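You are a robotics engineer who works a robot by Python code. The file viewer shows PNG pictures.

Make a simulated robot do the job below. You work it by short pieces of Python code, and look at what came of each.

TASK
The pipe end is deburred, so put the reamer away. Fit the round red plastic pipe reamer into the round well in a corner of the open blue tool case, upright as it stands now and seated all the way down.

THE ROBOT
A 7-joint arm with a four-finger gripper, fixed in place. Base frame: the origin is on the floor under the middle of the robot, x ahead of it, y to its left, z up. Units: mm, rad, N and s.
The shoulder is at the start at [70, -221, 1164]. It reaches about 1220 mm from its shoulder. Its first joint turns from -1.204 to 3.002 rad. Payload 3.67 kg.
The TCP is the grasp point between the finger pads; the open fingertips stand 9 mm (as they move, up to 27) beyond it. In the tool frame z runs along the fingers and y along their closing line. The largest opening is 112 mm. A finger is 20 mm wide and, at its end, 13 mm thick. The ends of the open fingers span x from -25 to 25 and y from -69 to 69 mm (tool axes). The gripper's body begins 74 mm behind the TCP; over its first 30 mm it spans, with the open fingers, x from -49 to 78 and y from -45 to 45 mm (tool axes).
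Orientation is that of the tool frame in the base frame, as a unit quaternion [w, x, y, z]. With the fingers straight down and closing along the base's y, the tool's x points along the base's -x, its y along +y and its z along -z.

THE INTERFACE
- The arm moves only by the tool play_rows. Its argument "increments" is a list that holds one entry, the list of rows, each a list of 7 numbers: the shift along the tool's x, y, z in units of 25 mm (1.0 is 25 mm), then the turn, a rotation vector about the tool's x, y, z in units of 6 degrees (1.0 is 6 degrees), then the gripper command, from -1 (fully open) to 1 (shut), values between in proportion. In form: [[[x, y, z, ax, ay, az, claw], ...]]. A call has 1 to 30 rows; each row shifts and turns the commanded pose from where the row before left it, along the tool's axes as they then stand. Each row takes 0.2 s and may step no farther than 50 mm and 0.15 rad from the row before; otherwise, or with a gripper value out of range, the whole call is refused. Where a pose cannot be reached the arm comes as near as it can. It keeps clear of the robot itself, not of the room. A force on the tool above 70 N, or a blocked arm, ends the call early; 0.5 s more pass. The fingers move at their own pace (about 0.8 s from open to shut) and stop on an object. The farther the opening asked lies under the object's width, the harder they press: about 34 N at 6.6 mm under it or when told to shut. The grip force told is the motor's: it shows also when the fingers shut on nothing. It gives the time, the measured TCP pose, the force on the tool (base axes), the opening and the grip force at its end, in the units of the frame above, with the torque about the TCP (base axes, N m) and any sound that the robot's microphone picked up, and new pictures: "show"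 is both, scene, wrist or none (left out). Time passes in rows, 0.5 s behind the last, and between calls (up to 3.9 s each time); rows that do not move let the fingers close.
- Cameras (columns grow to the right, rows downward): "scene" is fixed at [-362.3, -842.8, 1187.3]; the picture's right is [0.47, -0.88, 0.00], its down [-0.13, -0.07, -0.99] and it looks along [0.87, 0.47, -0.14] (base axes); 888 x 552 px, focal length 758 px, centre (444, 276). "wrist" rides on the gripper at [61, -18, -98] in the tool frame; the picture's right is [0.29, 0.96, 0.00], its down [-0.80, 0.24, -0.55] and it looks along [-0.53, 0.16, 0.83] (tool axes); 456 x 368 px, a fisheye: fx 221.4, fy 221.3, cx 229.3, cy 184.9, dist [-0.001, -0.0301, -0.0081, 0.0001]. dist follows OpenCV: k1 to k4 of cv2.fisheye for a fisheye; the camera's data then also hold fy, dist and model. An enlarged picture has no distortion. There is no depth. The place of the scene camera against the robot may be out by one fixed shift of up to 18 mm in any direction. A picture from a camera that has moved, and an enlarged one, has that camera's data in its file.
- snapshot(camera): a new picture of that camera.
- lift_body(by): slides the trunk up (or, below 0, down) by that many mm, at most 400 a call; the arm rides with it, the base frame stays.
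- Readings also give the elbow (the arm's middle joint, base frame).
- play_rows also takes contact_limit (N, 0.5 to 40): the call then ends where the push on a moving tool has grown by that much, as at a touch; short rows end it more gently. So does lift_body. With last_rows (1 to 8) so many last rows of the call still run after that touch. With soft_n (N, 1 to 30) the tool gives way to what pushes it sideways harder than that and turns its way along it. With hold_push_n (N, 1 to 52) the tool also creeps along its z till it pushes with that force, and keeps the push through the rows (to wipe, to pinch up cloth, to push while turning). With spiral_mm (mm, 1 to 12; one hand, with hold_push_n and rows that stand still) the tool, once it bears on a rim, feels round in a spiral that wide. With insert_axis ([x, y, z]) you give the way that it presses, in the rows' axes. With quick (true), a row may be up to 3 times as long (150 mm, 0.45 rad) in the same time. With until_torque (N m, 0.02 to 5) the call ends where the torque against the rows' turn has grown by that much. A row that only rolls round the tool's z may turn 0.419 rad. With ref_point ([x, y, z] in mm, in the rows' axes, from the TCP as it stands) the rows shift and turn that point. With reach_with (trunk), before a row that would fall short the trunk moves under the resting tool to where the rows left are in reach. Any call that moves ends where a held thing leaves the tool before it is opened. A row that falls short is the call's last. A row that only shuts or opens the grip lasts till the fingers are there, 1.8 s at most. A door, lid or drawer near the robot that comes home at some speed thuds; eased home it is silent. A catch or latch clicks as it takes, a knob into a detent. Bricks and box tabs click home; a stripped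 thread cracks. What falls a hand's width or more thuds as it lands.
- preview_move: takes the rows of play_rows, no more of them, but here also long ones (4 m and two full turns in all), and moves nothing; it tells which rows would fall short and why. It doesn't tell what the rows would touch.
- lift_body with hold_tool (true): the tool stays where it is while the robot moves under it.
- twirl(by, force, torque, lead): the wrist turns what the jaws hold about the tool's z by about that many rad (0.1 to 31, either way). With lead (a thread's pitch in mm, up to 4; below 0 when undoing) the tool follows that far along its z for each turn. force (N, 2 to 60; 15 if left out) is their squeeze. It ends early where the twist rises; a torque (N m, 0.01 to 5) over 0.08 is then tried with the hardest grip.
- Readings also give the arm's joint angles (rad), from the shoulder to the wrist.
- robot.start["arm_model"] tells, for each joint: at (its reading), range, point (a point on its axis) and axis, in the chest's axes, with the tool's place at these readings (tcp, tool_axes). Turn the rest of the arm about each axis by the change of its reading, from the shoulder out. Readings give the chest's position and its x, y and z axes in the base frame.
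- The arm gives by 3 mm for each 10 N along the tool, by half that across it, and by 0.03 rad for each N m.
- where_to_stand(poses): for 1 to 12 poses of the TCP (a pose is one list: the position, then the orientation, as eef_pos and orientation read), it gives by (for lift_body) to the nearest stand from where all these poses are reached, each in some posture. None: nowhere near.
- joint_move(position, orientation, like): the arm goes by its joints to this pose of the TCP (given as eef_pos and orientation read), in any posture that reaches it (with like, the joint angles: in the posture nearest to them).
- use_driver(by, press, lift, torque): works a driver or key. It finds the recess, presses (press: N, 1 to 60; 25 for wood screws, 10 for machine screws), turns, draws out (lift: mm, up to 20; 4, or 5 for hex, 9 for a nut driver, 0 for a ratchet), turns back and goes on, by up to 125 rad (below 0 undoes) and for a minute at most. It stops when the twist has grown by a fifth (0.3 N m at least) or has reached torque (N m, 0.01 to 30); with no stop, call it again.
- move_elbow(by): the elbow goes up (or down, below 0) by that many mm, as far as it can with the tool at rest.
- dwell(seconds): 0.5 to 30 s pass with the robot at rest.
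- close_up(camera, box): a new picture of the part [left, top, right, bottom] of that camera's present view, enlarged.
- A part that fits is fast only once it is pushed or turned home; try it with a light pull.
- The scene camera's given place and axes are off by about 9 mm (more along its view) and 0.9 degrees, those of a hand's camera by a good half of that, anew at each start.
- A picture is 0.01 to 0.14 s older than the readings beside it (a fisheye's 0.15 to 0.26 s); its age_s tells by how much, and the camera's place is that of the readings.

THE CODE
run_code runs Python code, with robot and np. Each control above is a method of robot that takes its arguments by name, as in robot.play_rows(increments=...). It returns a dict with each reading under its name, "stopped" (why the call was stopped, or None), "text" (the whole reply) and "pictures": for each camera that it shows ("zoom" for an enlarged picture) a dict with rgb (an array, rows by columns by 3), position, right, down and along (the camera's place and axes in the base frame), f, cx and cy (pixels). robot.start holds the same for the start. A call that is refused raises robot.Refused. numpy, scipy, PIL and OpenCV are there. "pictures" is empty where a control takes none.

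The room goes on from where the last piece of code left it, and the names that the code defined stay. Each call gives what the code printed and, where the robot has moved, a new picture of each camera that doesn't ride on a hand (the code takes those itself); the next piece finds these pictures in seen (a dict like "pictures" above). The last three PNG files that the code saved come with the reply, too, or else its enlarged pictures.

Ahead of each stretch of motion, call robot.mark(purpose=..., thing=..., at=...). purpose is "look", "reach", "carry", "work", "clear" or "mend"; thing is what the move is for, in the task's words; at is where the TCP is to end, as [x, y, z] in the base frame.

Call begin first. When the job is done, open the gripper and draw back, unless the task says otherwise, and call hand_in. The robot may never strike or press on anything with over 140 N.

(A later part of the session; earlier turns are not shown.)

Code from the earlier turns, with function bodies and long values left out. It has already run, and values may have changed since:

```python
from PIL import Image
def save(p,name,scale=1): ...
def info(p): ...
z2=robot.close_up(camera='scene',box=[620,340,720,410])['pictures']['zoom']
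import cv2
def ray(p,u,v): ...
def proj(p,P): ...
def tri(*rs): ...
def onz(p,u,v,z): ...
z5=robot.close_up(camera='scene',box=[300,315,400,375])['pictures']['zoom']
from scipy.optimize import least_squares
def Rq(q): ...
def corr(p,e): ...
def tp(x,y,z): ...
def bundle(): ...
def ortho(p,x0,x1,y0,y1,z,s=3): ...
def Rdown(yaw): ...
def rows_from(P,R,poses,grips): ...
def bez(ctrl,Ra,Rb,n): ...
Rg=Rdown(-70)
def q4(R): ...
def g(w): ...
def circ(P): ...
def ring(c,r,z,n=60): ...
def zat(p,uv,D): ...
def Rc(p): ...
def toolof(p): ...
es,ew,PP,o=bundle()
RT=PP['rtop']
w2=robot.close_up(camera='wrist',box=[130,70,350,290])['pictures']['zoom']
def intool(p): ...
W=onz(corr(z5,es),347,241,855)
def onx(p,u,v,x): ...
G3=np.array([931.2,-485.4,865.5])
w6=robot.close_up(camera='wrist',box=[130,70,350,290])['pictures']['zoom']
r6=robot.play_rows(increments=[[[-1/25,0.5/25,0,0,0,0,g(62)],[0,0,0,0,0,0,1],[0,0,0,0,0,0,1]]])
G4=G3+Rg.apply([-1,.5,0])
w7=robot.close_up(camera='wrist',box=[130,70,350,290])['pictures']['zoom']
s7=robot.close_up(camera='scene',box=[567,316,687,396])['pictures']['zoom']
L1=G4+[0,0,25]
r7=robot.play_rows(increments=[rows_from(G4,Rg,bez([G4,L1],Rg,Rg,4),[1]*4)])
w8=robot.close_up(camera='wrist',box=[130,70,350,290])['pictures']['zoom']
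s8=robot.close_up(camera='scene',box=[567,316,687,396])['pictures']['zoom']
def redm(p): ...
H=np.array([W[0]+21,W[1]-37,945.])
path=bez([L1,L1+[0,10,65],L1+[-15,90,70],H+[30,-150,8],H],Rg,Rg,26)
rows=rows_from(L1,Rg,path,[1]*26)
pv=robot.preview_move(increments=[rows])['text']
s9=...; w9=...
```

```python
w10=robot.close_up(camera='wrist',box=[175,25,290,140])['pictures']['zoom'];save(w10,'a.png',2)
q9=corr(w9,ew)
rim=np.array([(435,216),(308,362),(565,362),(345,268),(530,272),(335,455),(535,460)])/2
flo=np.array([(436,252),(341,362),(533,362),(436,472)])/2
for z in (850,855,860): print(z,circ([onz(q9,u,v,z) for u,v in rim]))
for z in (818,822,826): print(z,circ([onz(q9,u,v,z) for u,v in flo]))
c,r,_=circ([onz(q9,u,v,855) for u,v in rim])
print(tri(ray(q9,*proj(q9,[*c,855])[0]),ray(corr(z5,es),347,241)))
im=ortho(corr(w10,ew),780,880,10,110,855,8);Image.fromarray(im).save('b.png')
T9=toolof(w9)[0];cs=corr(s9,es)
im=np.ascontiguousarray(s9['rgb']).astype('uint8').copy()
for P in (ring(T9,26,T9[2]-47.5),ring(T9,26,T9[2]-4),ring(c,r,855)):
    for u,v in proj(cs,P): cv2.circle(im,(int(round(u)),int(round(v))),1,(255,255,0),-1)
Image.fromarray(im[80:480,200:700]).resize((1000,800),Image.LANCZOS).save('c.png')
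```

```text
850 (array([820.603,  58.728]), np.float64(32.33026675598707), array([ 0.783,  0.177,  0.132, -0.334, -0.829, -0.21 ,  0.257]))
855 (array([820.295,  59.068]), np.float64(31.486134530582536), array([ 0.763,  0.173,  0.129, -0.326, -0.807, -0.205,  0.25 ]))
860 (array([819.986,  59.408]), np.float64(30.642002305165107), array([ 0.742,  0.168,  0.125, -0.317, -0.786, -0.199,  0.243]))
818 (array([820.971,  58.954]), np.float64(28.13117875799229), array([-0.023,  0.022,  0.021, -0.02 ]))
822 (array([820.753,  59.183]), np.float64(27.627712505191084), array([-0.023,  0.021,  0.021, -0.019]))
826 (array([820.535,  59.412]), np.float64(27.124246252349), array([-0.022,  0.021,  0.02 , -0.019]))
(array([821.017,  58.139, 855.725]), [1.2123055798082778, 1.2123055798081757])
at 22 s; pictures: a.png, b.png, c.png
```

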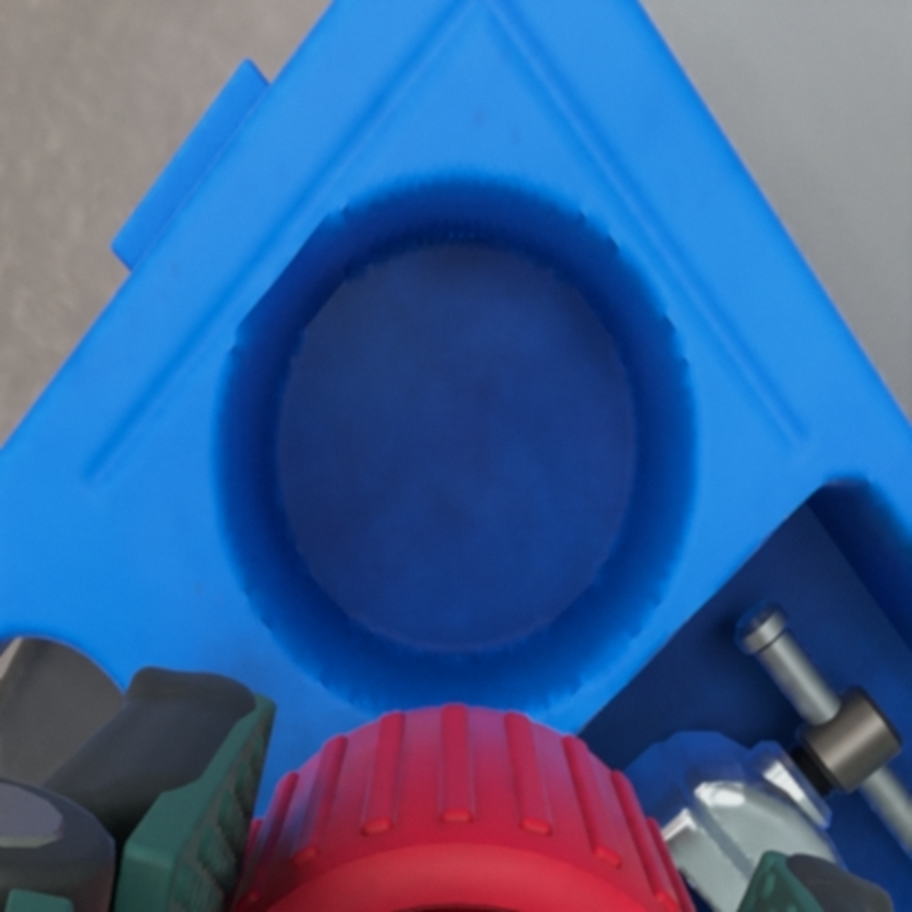

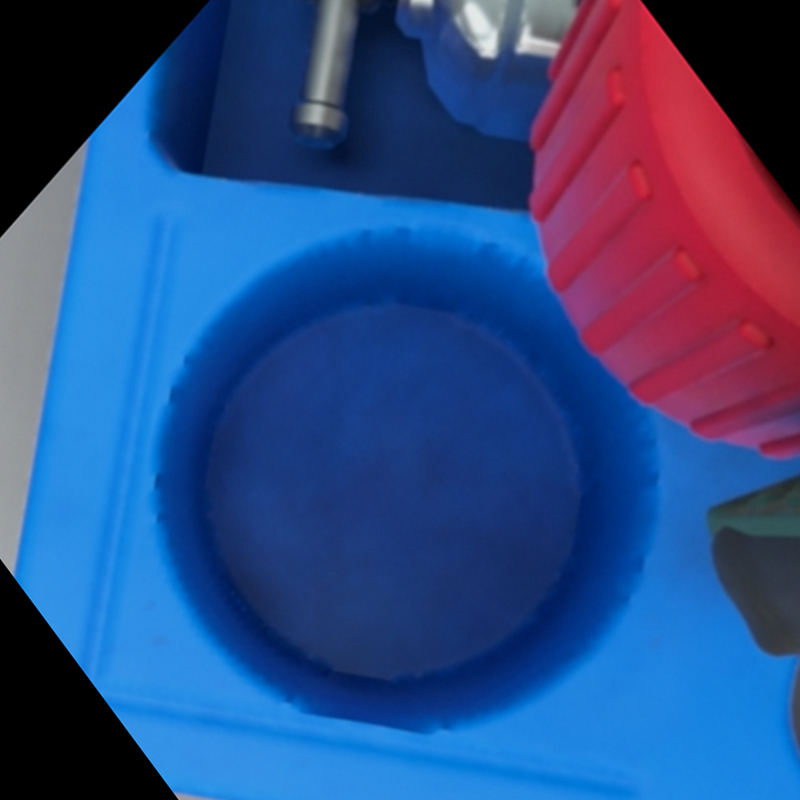

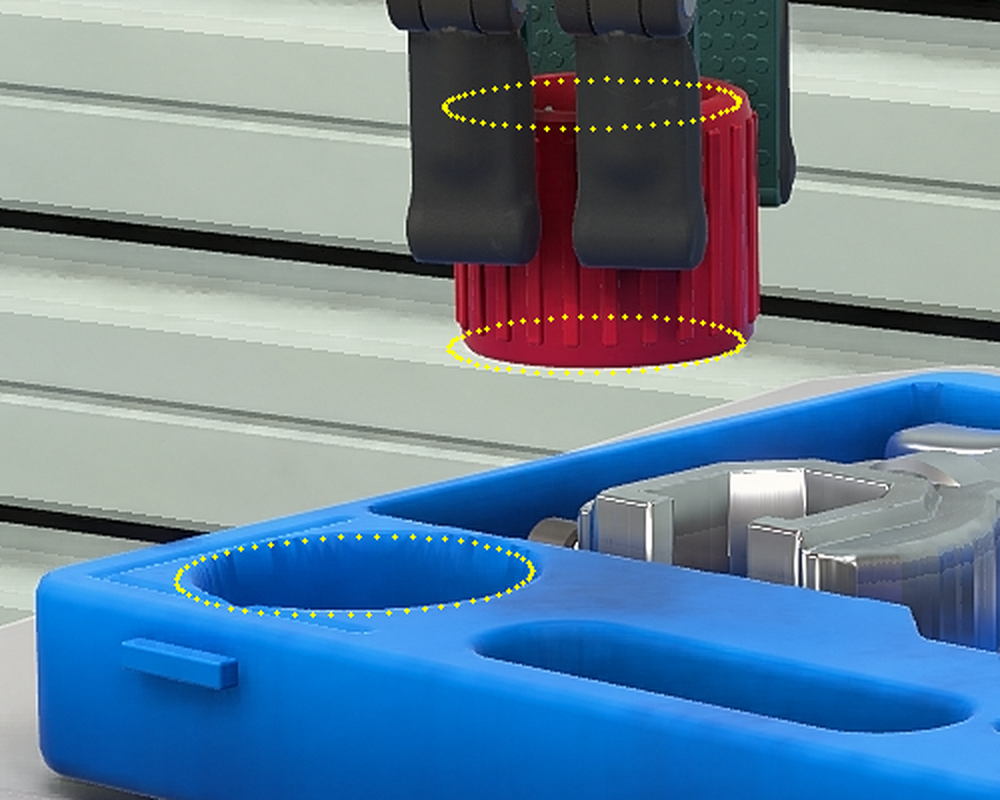

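```python
H2=H+np.array([-26.0,35.4,-37])
robot.mark(purpose='carry',thing='red pipe reamer',at=H2.tolist())
r9=robot.play_rows(increments=[rows_from(H,Rg,bez([H,H2+[0,0,33],H2],Rg,Rg,7),[1]*7)]);print(r9['text'])
w11=robot.close_up(camera='wrist',box=[160,70,305,215])['pictures']['zoom'];save(w11,'a.png',2)
s11=robot.close_up(camera='scene',box=[290,300,400,368])['pictures']['zoom'];save(s11,'b.png');print(toolof(w11)[0],s11['f'])
```

```text
clock: 23.5
eef_pos: [818.6, 58.9, 908.3]
orientation: [0.001, 0.572, 0.82, 0.0]
force: [-0.8, 0.6, -0.4]
moment: [0.01, -0.01, 0.02]
gripper_width: 51.1
gripper_force: 33.9
joint angles: [2.239, -0.251, 0.262, 1.443, -0.08, -0.773, 1.632]
elbow: [485.1, -81.6, 1448.5]
joints allow a turn about the tool's z of: [0.349, -5.236]
trunk travel left (down, up): [-613.0, 227.0]
chest position: [-0.3, 0.5, 1164.6]
chest axes: [[1.0, 0.0, -0.0002], [0.0, 1.0, 0.0], [0.0002, 0.0, 1.0]]
[818.69   60.01  909.869] 6121.6
at 24 s; pictures: scene, a.png, b.png
```

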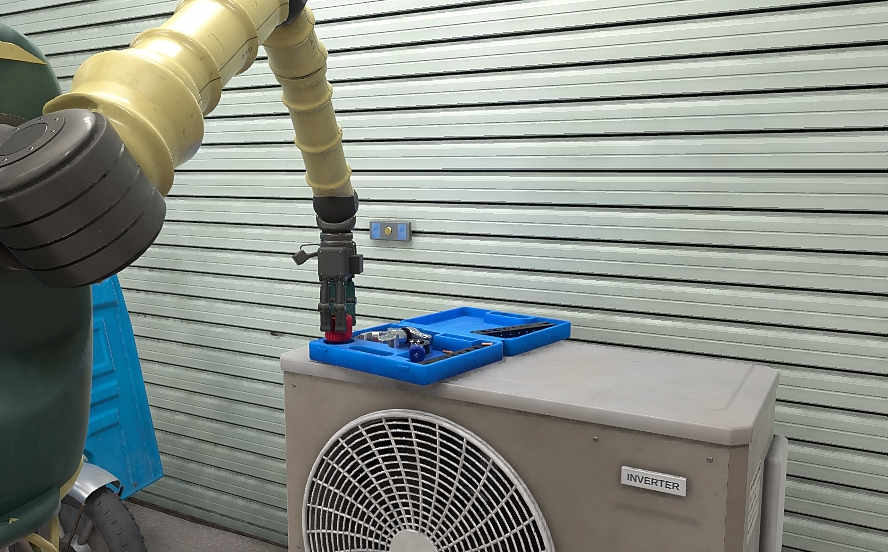

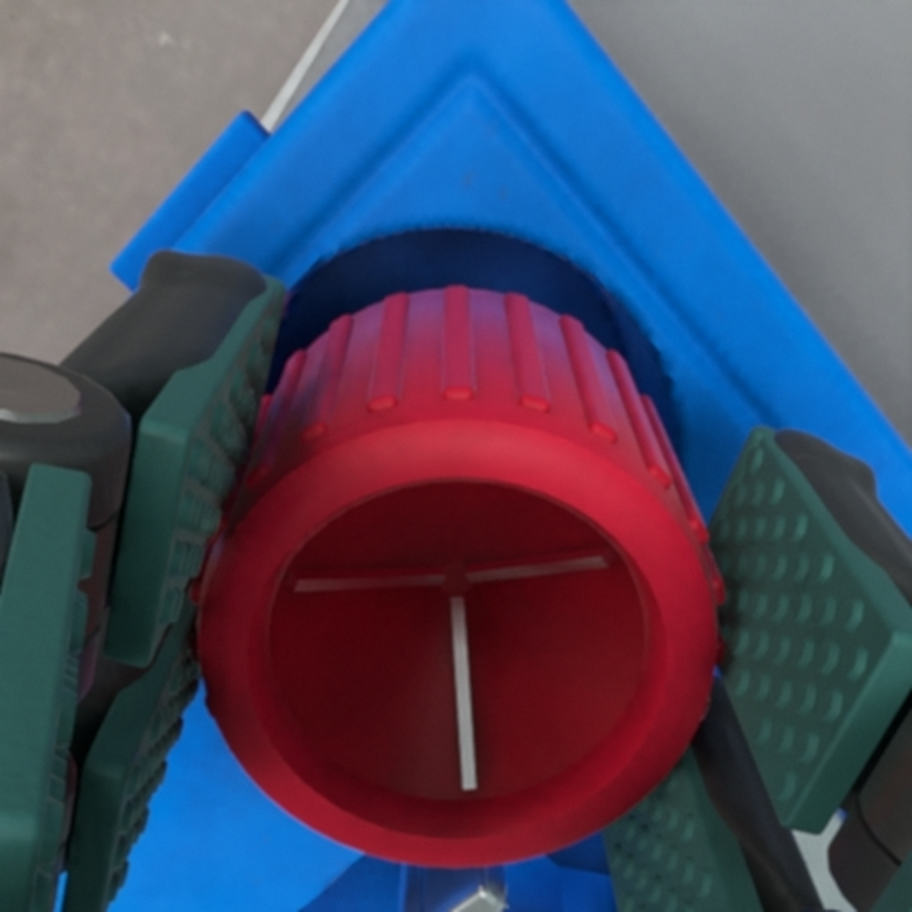

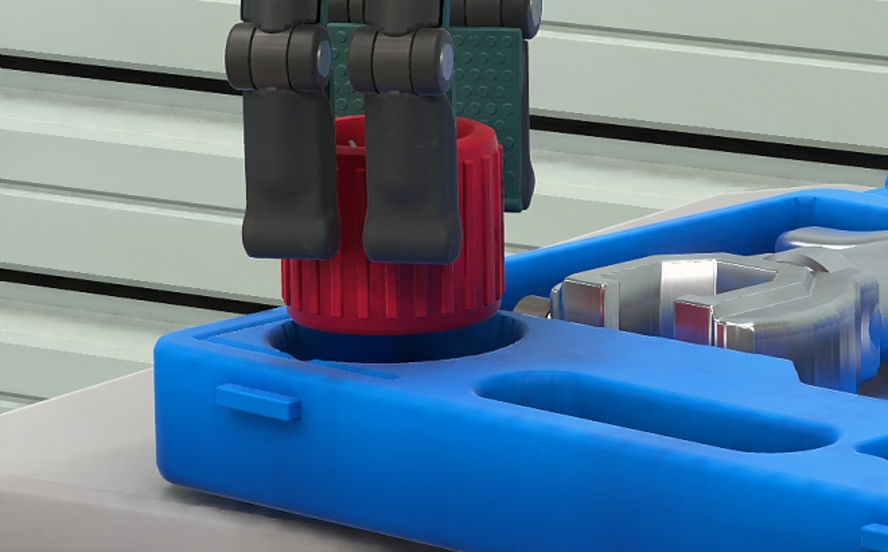

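```python
wt=intool(w11)
pts=np.array([onz(wt,u/2,v/2,53.5) for u,v in [(300,278),(345,245),(400,228),(455,224),(520,235),(580,266),(630,315),(668,375),(686,440)]])
f=least_squares(lambda c:np.linalg.norm(pts[:,:2]-c,axis=1)-31.2,[0,0]);print('well in tool',f.x,f.fun)
print('reamer',circ([onz(wt,u/2,v/2,3) for u,v in [(458,478),(249,655),(667,655),(458,838)]]))
I1=H2+np.array([0.6,-0.5,-4]);I2=H2+np.array([0.6,-0.5,-21.5])
robot.mark(purpose='carry',thing='red pipe reamer',at=I2.tolist())
path=[(I1,Rg)]+[(I1+(I2-I1)*k/5,Rg) for k in range(1,6)]
r10=robot.play_rows(increments=[rows_from(H2,Rg,path,[1]*6)],contact_limit=8);print(r10['text'])
w12=robot.close_up(camera='wrist',box=[160,70,305,215])['pictures']['zoom'];save(w12,'a.png',2)
s12=robot.close_up(camera='scene',box=[290,300,400,368])['pictures']['zoom'];save(s12,'b.png')
```

```text
well in tool [-0.621 -1.204] [-0.365  0.235  0.198  0.167  0.157 -0.128 -0.482 -0.14   0.418]
reamer (array([-0.589,  0.136]), np.float64(20.39449388039595), array([ 0.008, -0.007, -0.007,  0.007]))
clock: 25.1
eef_pos: [818.7, 57.6, 885.6]
orientation: [0.001, 0.572, 0.82, 0.0]
force: [-0.6, -0.9, -0.9]
moment: [0.01, 0.03, -0.02]
gripper_width: 51.1
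gripper_force: 33.8
joint angles: [2.208, -0.258, 0.251, 1.436, -0.079, -0.75, 1.63]
elbow: [494.3, -82.5, 1436.6]
joints allow a turn about the tool's z of: [0.349, -5.236]
trunk travel left (down, up): [-613.0, 227.0]
chest position: [-0.4, 0.3, 1164.6]
chest axes: [[1.0, 0.0, -0.0002], [0.0, 1.0, 0.0001], [0.0002, -0.0001, 1.0]]
at 25 s; pictures: scene, a.png, b.png
```

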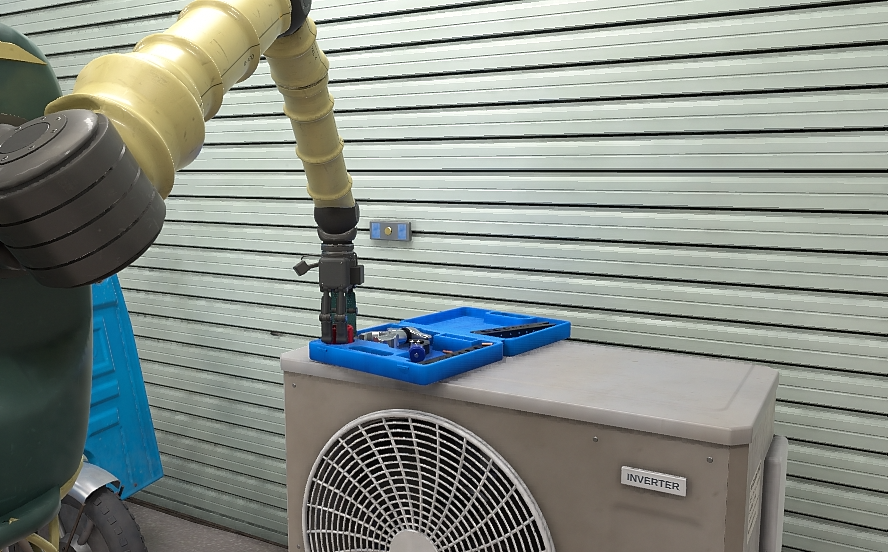

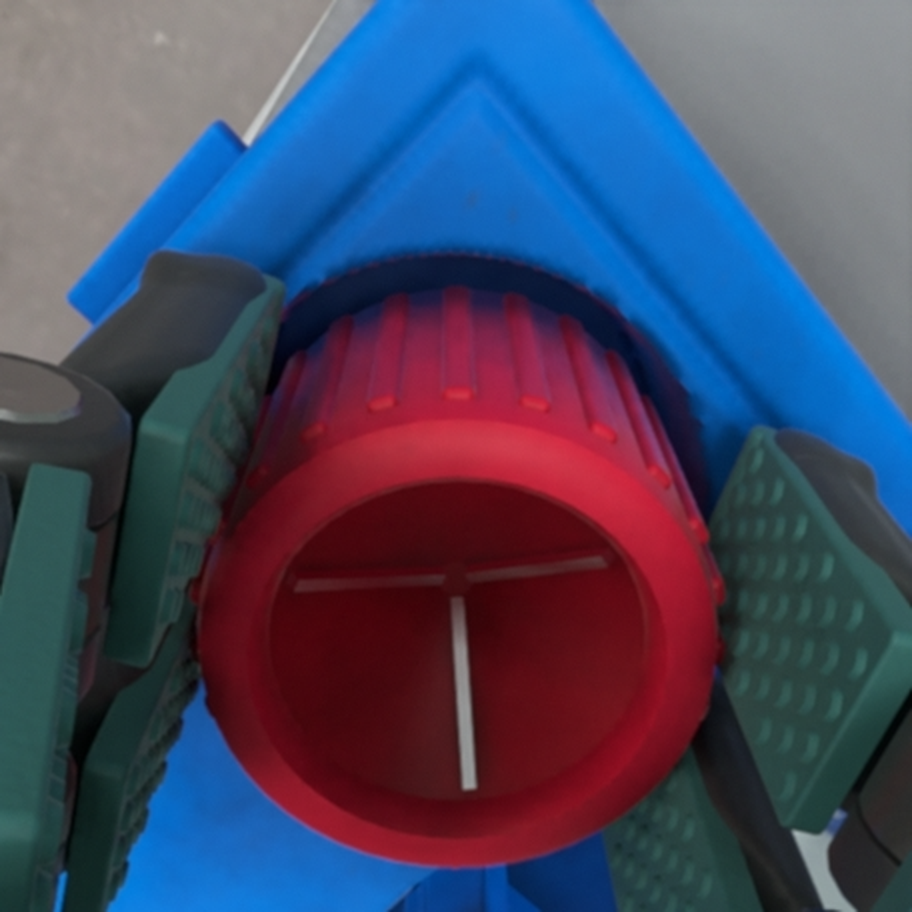

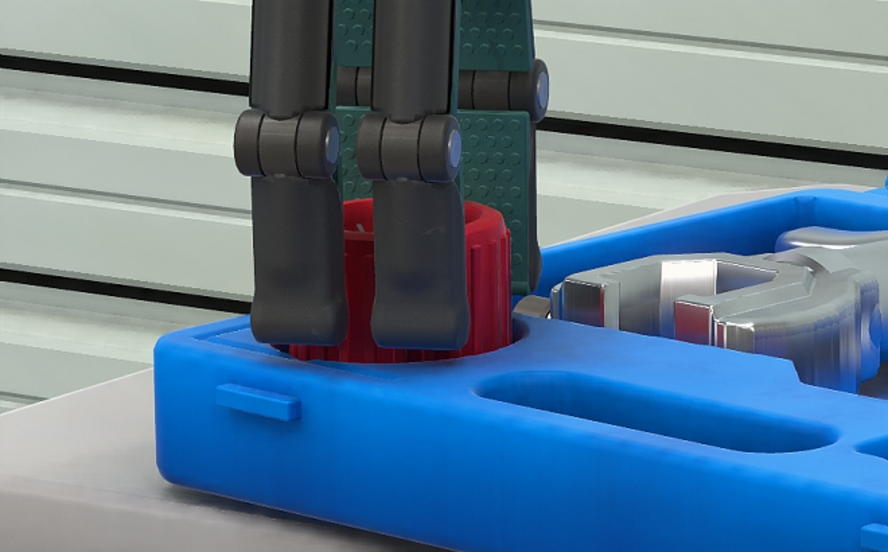

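```python
I3=I2+[0,0,-2]
robot.mark(purpose='carry',thing='red pipe reamer',at=I3.tolist())
r11=robot.play_rows(increments=[[[0,0,2/25,0,0,0,1],[0,0,0,0,0,0,g(51)],[0,0,0,0,0,0,g(55)],[0,0,0,0,0,0,g(61)]]]);print(r11['text'])
w13=robot.close_up(camera='wrist',box=[160,70,305,215])['pictures']['zoom'];save(w13,'a.png',2)
s13=robot.close_up(camera='scene',box=[290,300,400,368])['pictures']['zoom'];save(s13,'b.png')
```

```text
clock: 26.3
eef_pos: [817.7, 58.1, 884.2]
orientation: [0.0, 0.572, 0.82, 0.0]
force: [-0.6, -0.4, 0.1]
mean force: [0.07, -0.19, 0.09]
moment: [0.02, 0.01, 0.01]
gripper_width: 61.1
gripper_force: 0.0
joint angles: [2.206, -0.258, 0.25, 1.436, -0.079, -0.747, 1.628]
elbow: [494.3, -80.6, 1433.6]
joints allow a turn about the tool's z of: [0.349, -5.236]
trunk travel left (down, up): [-613.0, 227.0]
chest position: [-0.4, 0.4, 1164.6]
chest axes: [[1.0, 0.0, -0.0002], [0.0, 1.0, 0.0001], [0.0002, -0.0001, 1.0]]
at 26 s; pictures: scene, a.png, b.png
```

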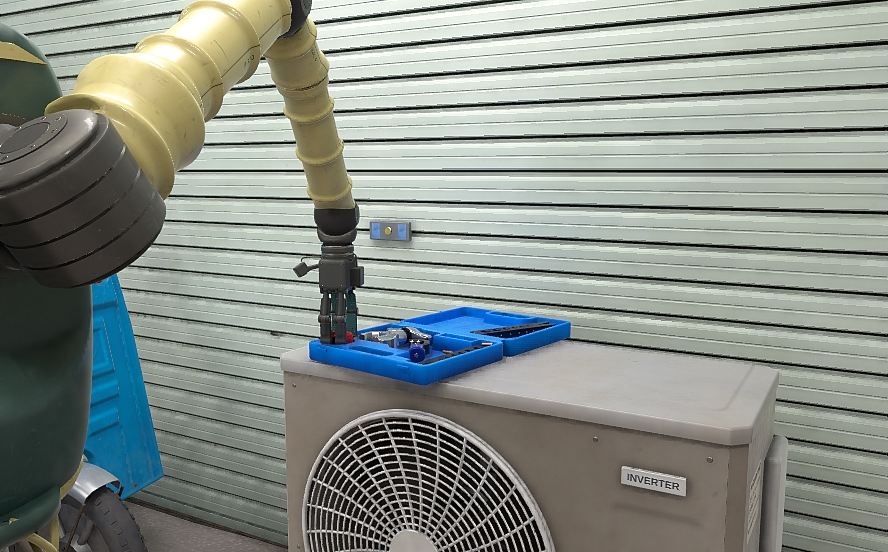

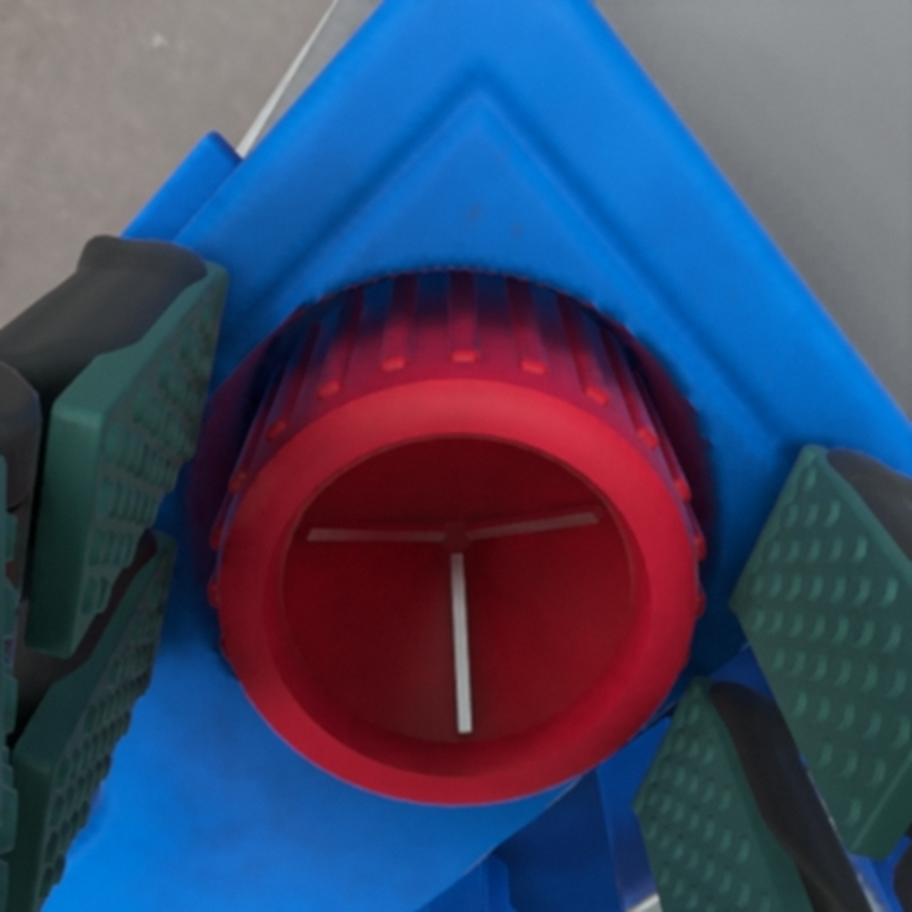

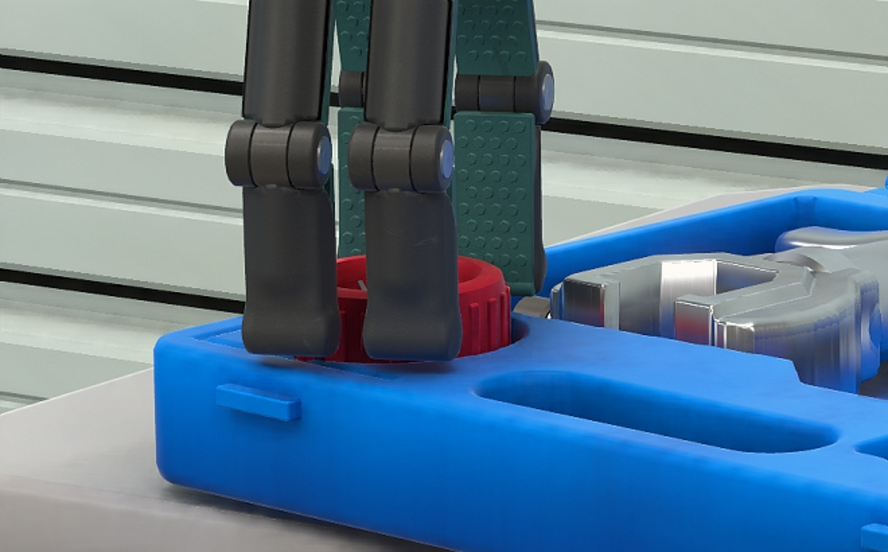

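```python
from scipy.ndimage import map_coordinates,gaussian_filter
def edge_fit(p,z0,c0):
    wt=intool(p);I=gaussian_filter(p['rgb'][...,0].astype(float),0.8);uvs=[]
    for a in np.linspace(0,2*np.pi,90,endpoint=False):
        rr=np.linspace(19.6,21.8,45);uv=proj(wt,np.c_[c0[0]+rr*np.cos(a),c0[1]+rr*np.sin(a),np.full(45,z0)])
        pr=map_coordinates(I,[uv[:,1],uv[:,0]],order=3);uvs.append(uv[np.argmax(np.gradient(pr))])
    rs=[ray(wt,*uv) for uv in uvs]
    def res(x):
        n=np.array([x[3],x[4],1.]);return [np.linalg.norm(o+d*((x[:3]-o)@n)/(d@n)-x[:3])-20.4 for o,d in rs]
    f=least_squares(res,[*c0,z0,0,0],loss='soft_l1',f_scale=0.05);return f.x[:3],np.degrees(f.x[3:]),np.median(np.abs(f.fun))
c,r,_=circ([onz(intool(w13),u/2,v/2,15) for u,v in [(458,432),(264,600),(652,600),(458,777)]]);print(c,r)
print('now',edge_fit(w13,15,c))
print('on table',edge_fit(w2,17.7,(-2,0)),edge_fit(w6,4,(-1.9,.8)))
print('held',edge_fit(w12,3,(-.6,.1)))
pts=np.array([onz(intool(w13),u/2,v/2,30) for u,v in [(186,500),(205,415),(250,348),(320,297),(390,270),(460,264),(540,279),(610,312),(680,385),(712,460),(717,520)]]);print(circ(pts))
s14=robot.close_up(camera='scene',box=[395,300,515,375])['pictures']['zoom'];save(s14,'a.png')
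```

```text
[-0.934  0.316] 20.610565032326218
now (array([-1.608,  0.642, 16.874]), array([-3.304, -3.316]), np.float64(0.14131192969044015))
on table (array([-1.817, -0.193, 17.421]), array([-1.58, -0.73]), np.float64(0.08232940993434568)) (array([-1.964,  0.733,  3.819]), array([-0.731, -1.398]), np.float64(0.07612892974349172))
held (array([-1.519,  0.595,  5.139]), array([-2.765, -3.164]), np.float64(0.09645822888888489))
(array([ 1.016, -1.097]), np.float64(30.571925140580895), array([-0.102,  0.079,  0.089, -0.075,  0.059,  0.003, -0.102,  0.03 , -0.039,  0.04 ,  0.017]))
at 26 s; pictures: a.png
```

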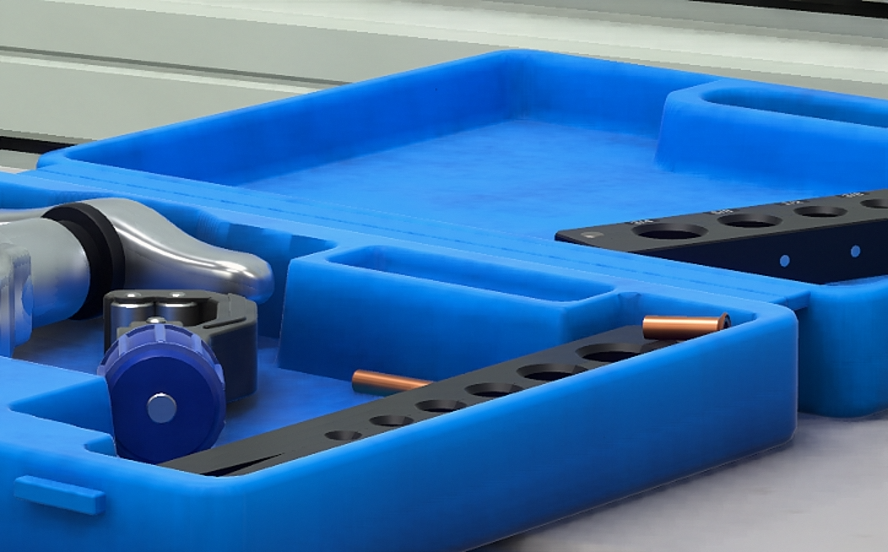

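```python
s15=robot.close_up(camera='scene',box=[420,325,480,362])['pictures']['zoom'];save(s15,'a.png')
q=corr(s14,es)
for top,bot in [((290,260),(279,367)),((795,311),(793,441))]:
    P=onz(q,*top,855.5);D=np.linalg.norm(P[:2]-q['position'][:2]);print(P,855.5-zat(q,bot,D))
q=corr(s13,es);D=np.linalg.norm(np.array([821,57.5])-q['position'][:2])
print('reamer top',zat(q,(400,254.5),D+23),'rim',zat(q,(396,336),D))
D=np.linalg.norm(RT[:2]-q['position'][:2]);print('top when on the unit',zat(corr(z2,es),(440,145),D+23))
```

```text
[960.113 -79.001 855.5  ] 30.357980813449558
[ 971.303 -227.855  855.5  ] 35.47368615299865
reamer top 870.5525557840065 rim 855.1822555281037
top when on the unit 864.1774769964081
at 26 s; pictures: a.png
```

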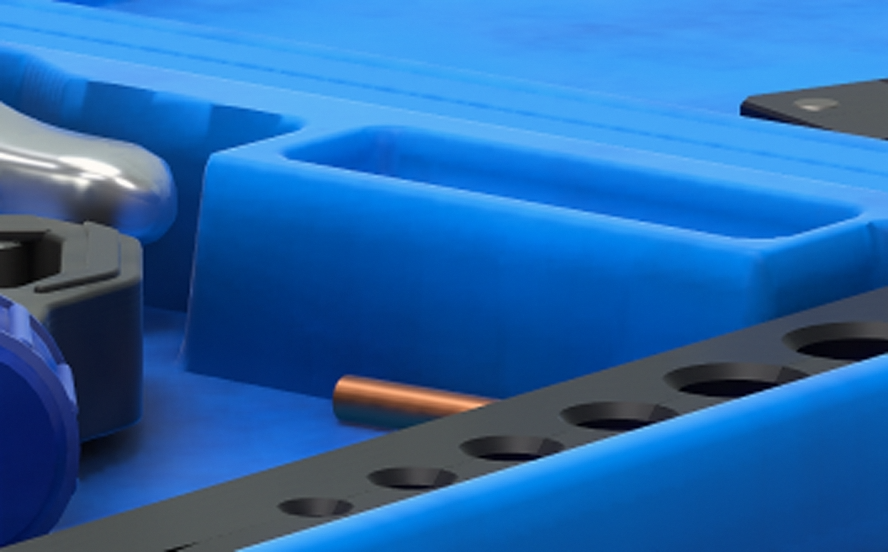

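```python
robot.mark(purpose='work',thing='red pipe reamer',at=(I3+[0,0,10]).tolist())
r12=robot.play_rows(increments=[[[0,0,-8/25,0,0,0,g(61)],[-.5/25,0,-7/25,0,0,0,g(61)],[-.5/25,0,-2/25,0,0,0,g(61)],[0,0,0,0,0,0,g(31)]]]);print(r12['text'])
if r12['stopped'] is None and r12['gripper_width']<36:
    r13=robot.play_rows(increments=[[[0,0,2/25,0,0,0,g(31)]]*7],contact_limit=10);print(r13['text'])
w14=robot.close_up(camera='wrist',box=[160,70,305,215])['pictures']['zoom'];save(w14,'a.png',2)
s16=robot.close_up(camera='scene',box=[290,300,400,368])['pictures']['zoom'];save(s16,'b.png')
```

```text
clock: 27.9
eef_pos: [820.1, 56.7, 900.7]
orientation: [0.0, 0.572, 0.82, 0.0]
force: [0.1, -0.1, 0.2]
moment: [-0.01, 0.03, -0.01]
gripper_width: 31.2
gripper_force: 0.0
joint angles: [2.229, -0.253, 0.253, 1.44, -0.073, -0.766, 1.623]
elbow: [486.2, -84.2, 1442.8]
joints allow a turn about the tool's z of: [0.349, -5.236]
trunk travel left (down, up): [-613.0, 227.0]
chest position: [-0.3, 0.3, 1164.6]
chest axes: [[1.0, 0.0, -0.0002], [0.0, 1.0, 0.0001], [0.0002, -0.0001, 1.0]]
clock: 29.5
eef_pos: [819.5, 58.2, 897.4]
orientation: [0.0, 0.571, 0.821, 0.0]
force: [0.7, 0.1, 1.2]
moment: [-0.03, -0.03, 0.02]
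gripper_width: 31.2
gripper_force: 0.0
joint angles: [2.225, -0.257, 0.251, 1.442, -0.072, -0.763, 1.623]
elbow: [489.8, -81.8, 1440.9]
joints allow a turn about the tool's z of: [0.349, -5.236]
trunk travel left (down, up): [-613.0, 227.0]
chest position: [-0.6, 0.3, 1164.4]
chest axes: [[1.0, 0.0001, 0.0], [-0.0001, 1.0, 0.0001], [0.0, -0.0001, 1.0]]
stopped in row 6: the force on the tool changed by as much as was asked; the commanded pose now lies on the row's line, as far along as the tool got
at 30 s; pictures: scene, a.png, b.png
```

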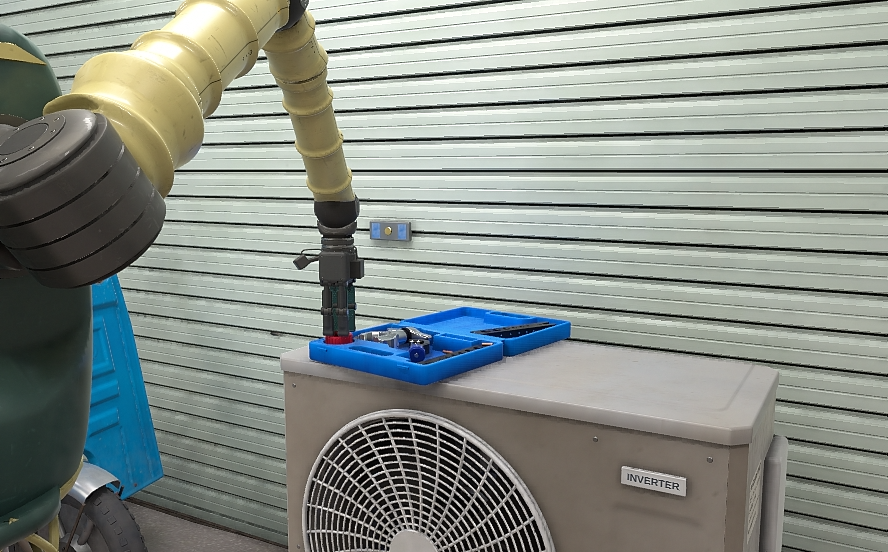

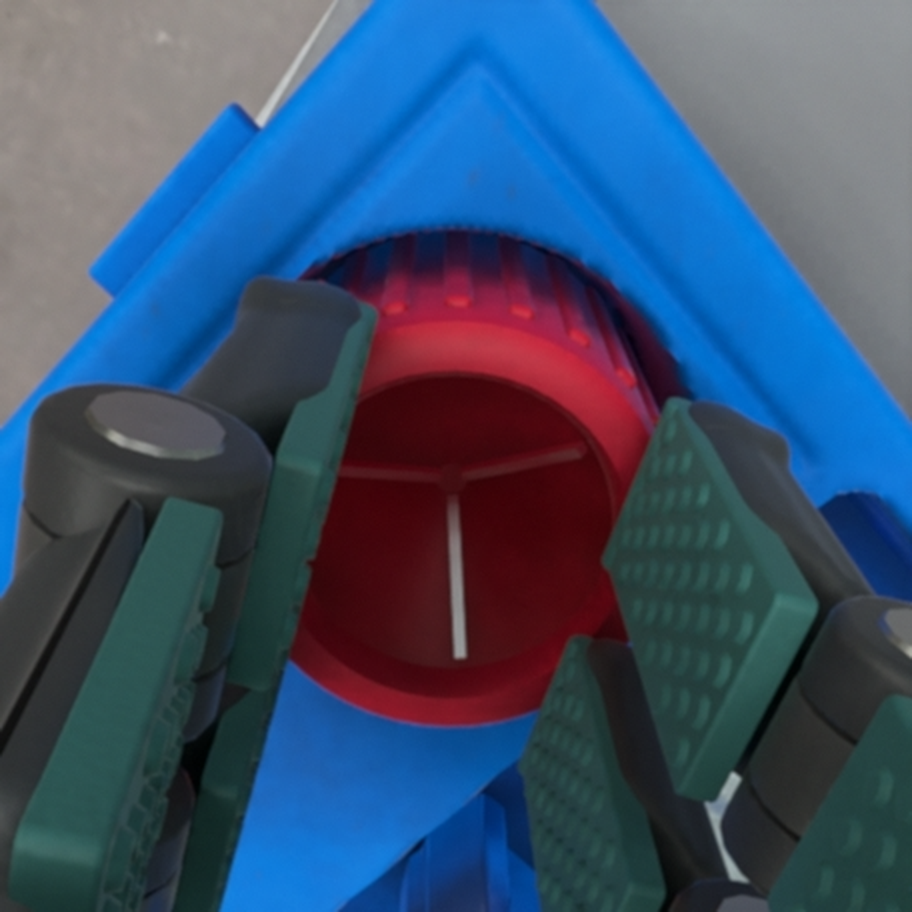

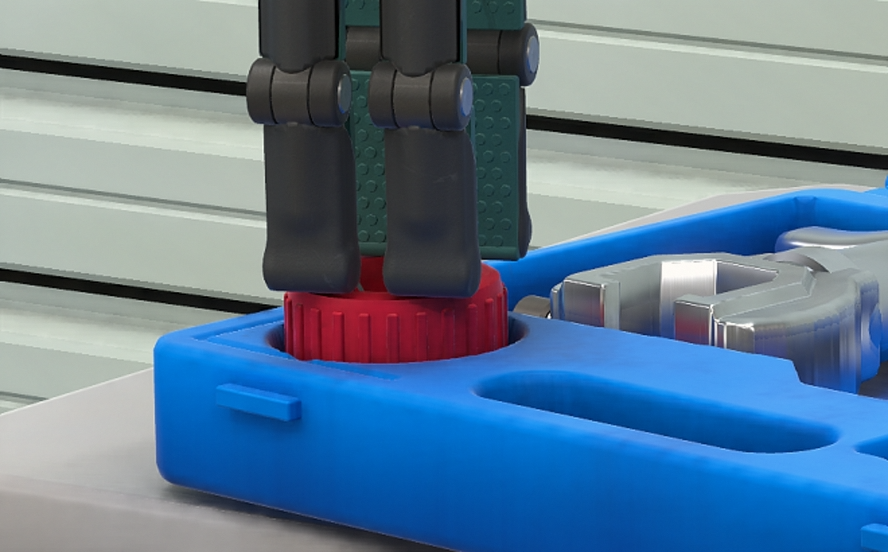

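```python
C=np.array(r13['eef_pos']);U=C+[0,0,125]
robot.mark(purpose='clear',thing='red pipe reamer',at=U.tolist())
r14=robot.play_rows(increments=[rows_from(C,Rg,bez([C,U],Rg,Rg,8),[g(31)]*2+[-1]*6)]);print(r14['text'])
w15=robot.close_up(camera='wrist',box=[180,55,280,155])['pictures']['zoom'];save(w15,'a.png',2)
s17=robot.close_up(camera='scene',box=[300,315,400,375])['pictures']['zoom'];save(s17,'b.png')
a=s17['rgb'].astype(int);m=(a[...,0]>1.8*a[...,1])&(a[...,0]>90);m[:,520:]=0;v,u=np.nonzero(m)
q=corr(s17,es);D=np.linalg.norm(np.array([821,57.5])-q['position'][:2])
print(u.min(),u.max(),v.min(),'top',zat(q,(347,v.min()-.5),D+23),'rim',zat(q,(347,241),D))
```

```text
clock: 31.4
eef_pos: [819.0, 57.5, 1022.6]
orientation: [0.001, 0.572, 0.82, 0.002]
force: [-1.0, -0.1, 0.4]
moment: [0.03, -0.01, 0.01]
gripper_width: 111.9
gripper_force: 0.1
joint angles: [2.379, -0.225, 0.286, 1.435, -0.052, -0.916, 1.611]
elbow: [443.0, -95.0, 1505.8]
joints allow a turn about the tool's z of: [0.349, -5.236]
trunk travel left (down, up): [-613.0, 227.0]
chest position: [-0.5, 0.4, 1165.1]
chest axes: [[1.0, 0.0, -0.0001], [0.0, 1.0, 0.0001], [0.0001, -0.0001, 1.0]]
223 469 154 top 870.8480314090722 rim 855.9318575928064
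at 31 s; pictures: scene, a.png, b.png
```

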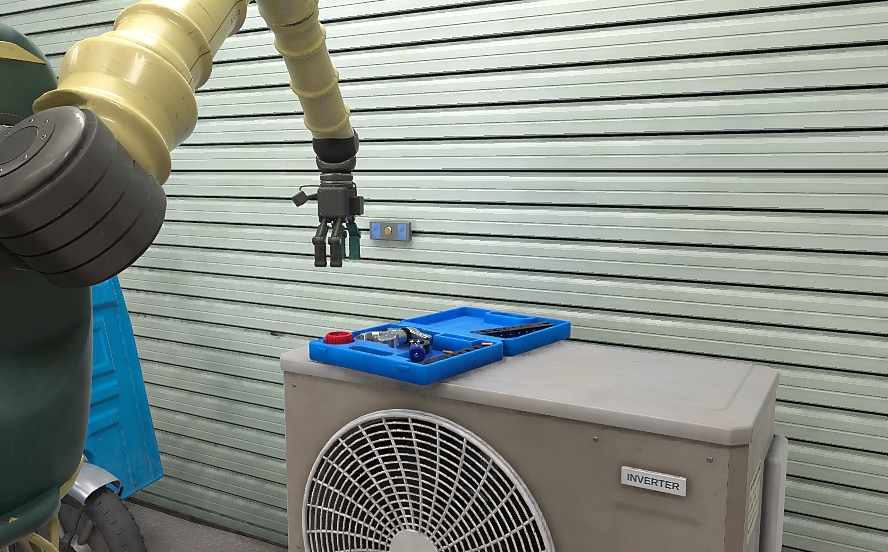

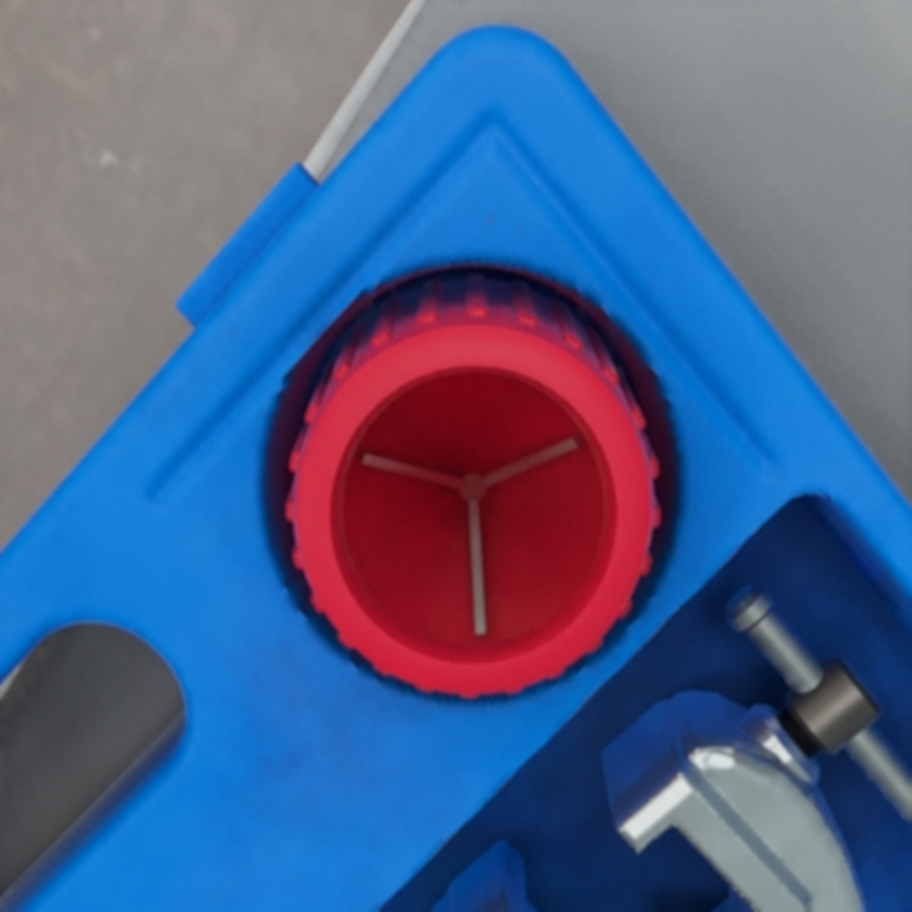

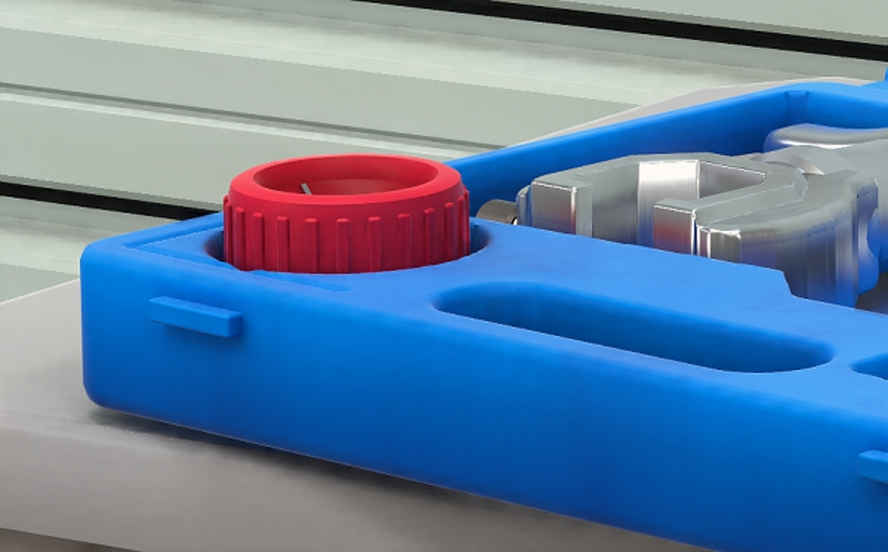

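Request:
hand_in()

```text
Handed in.
```

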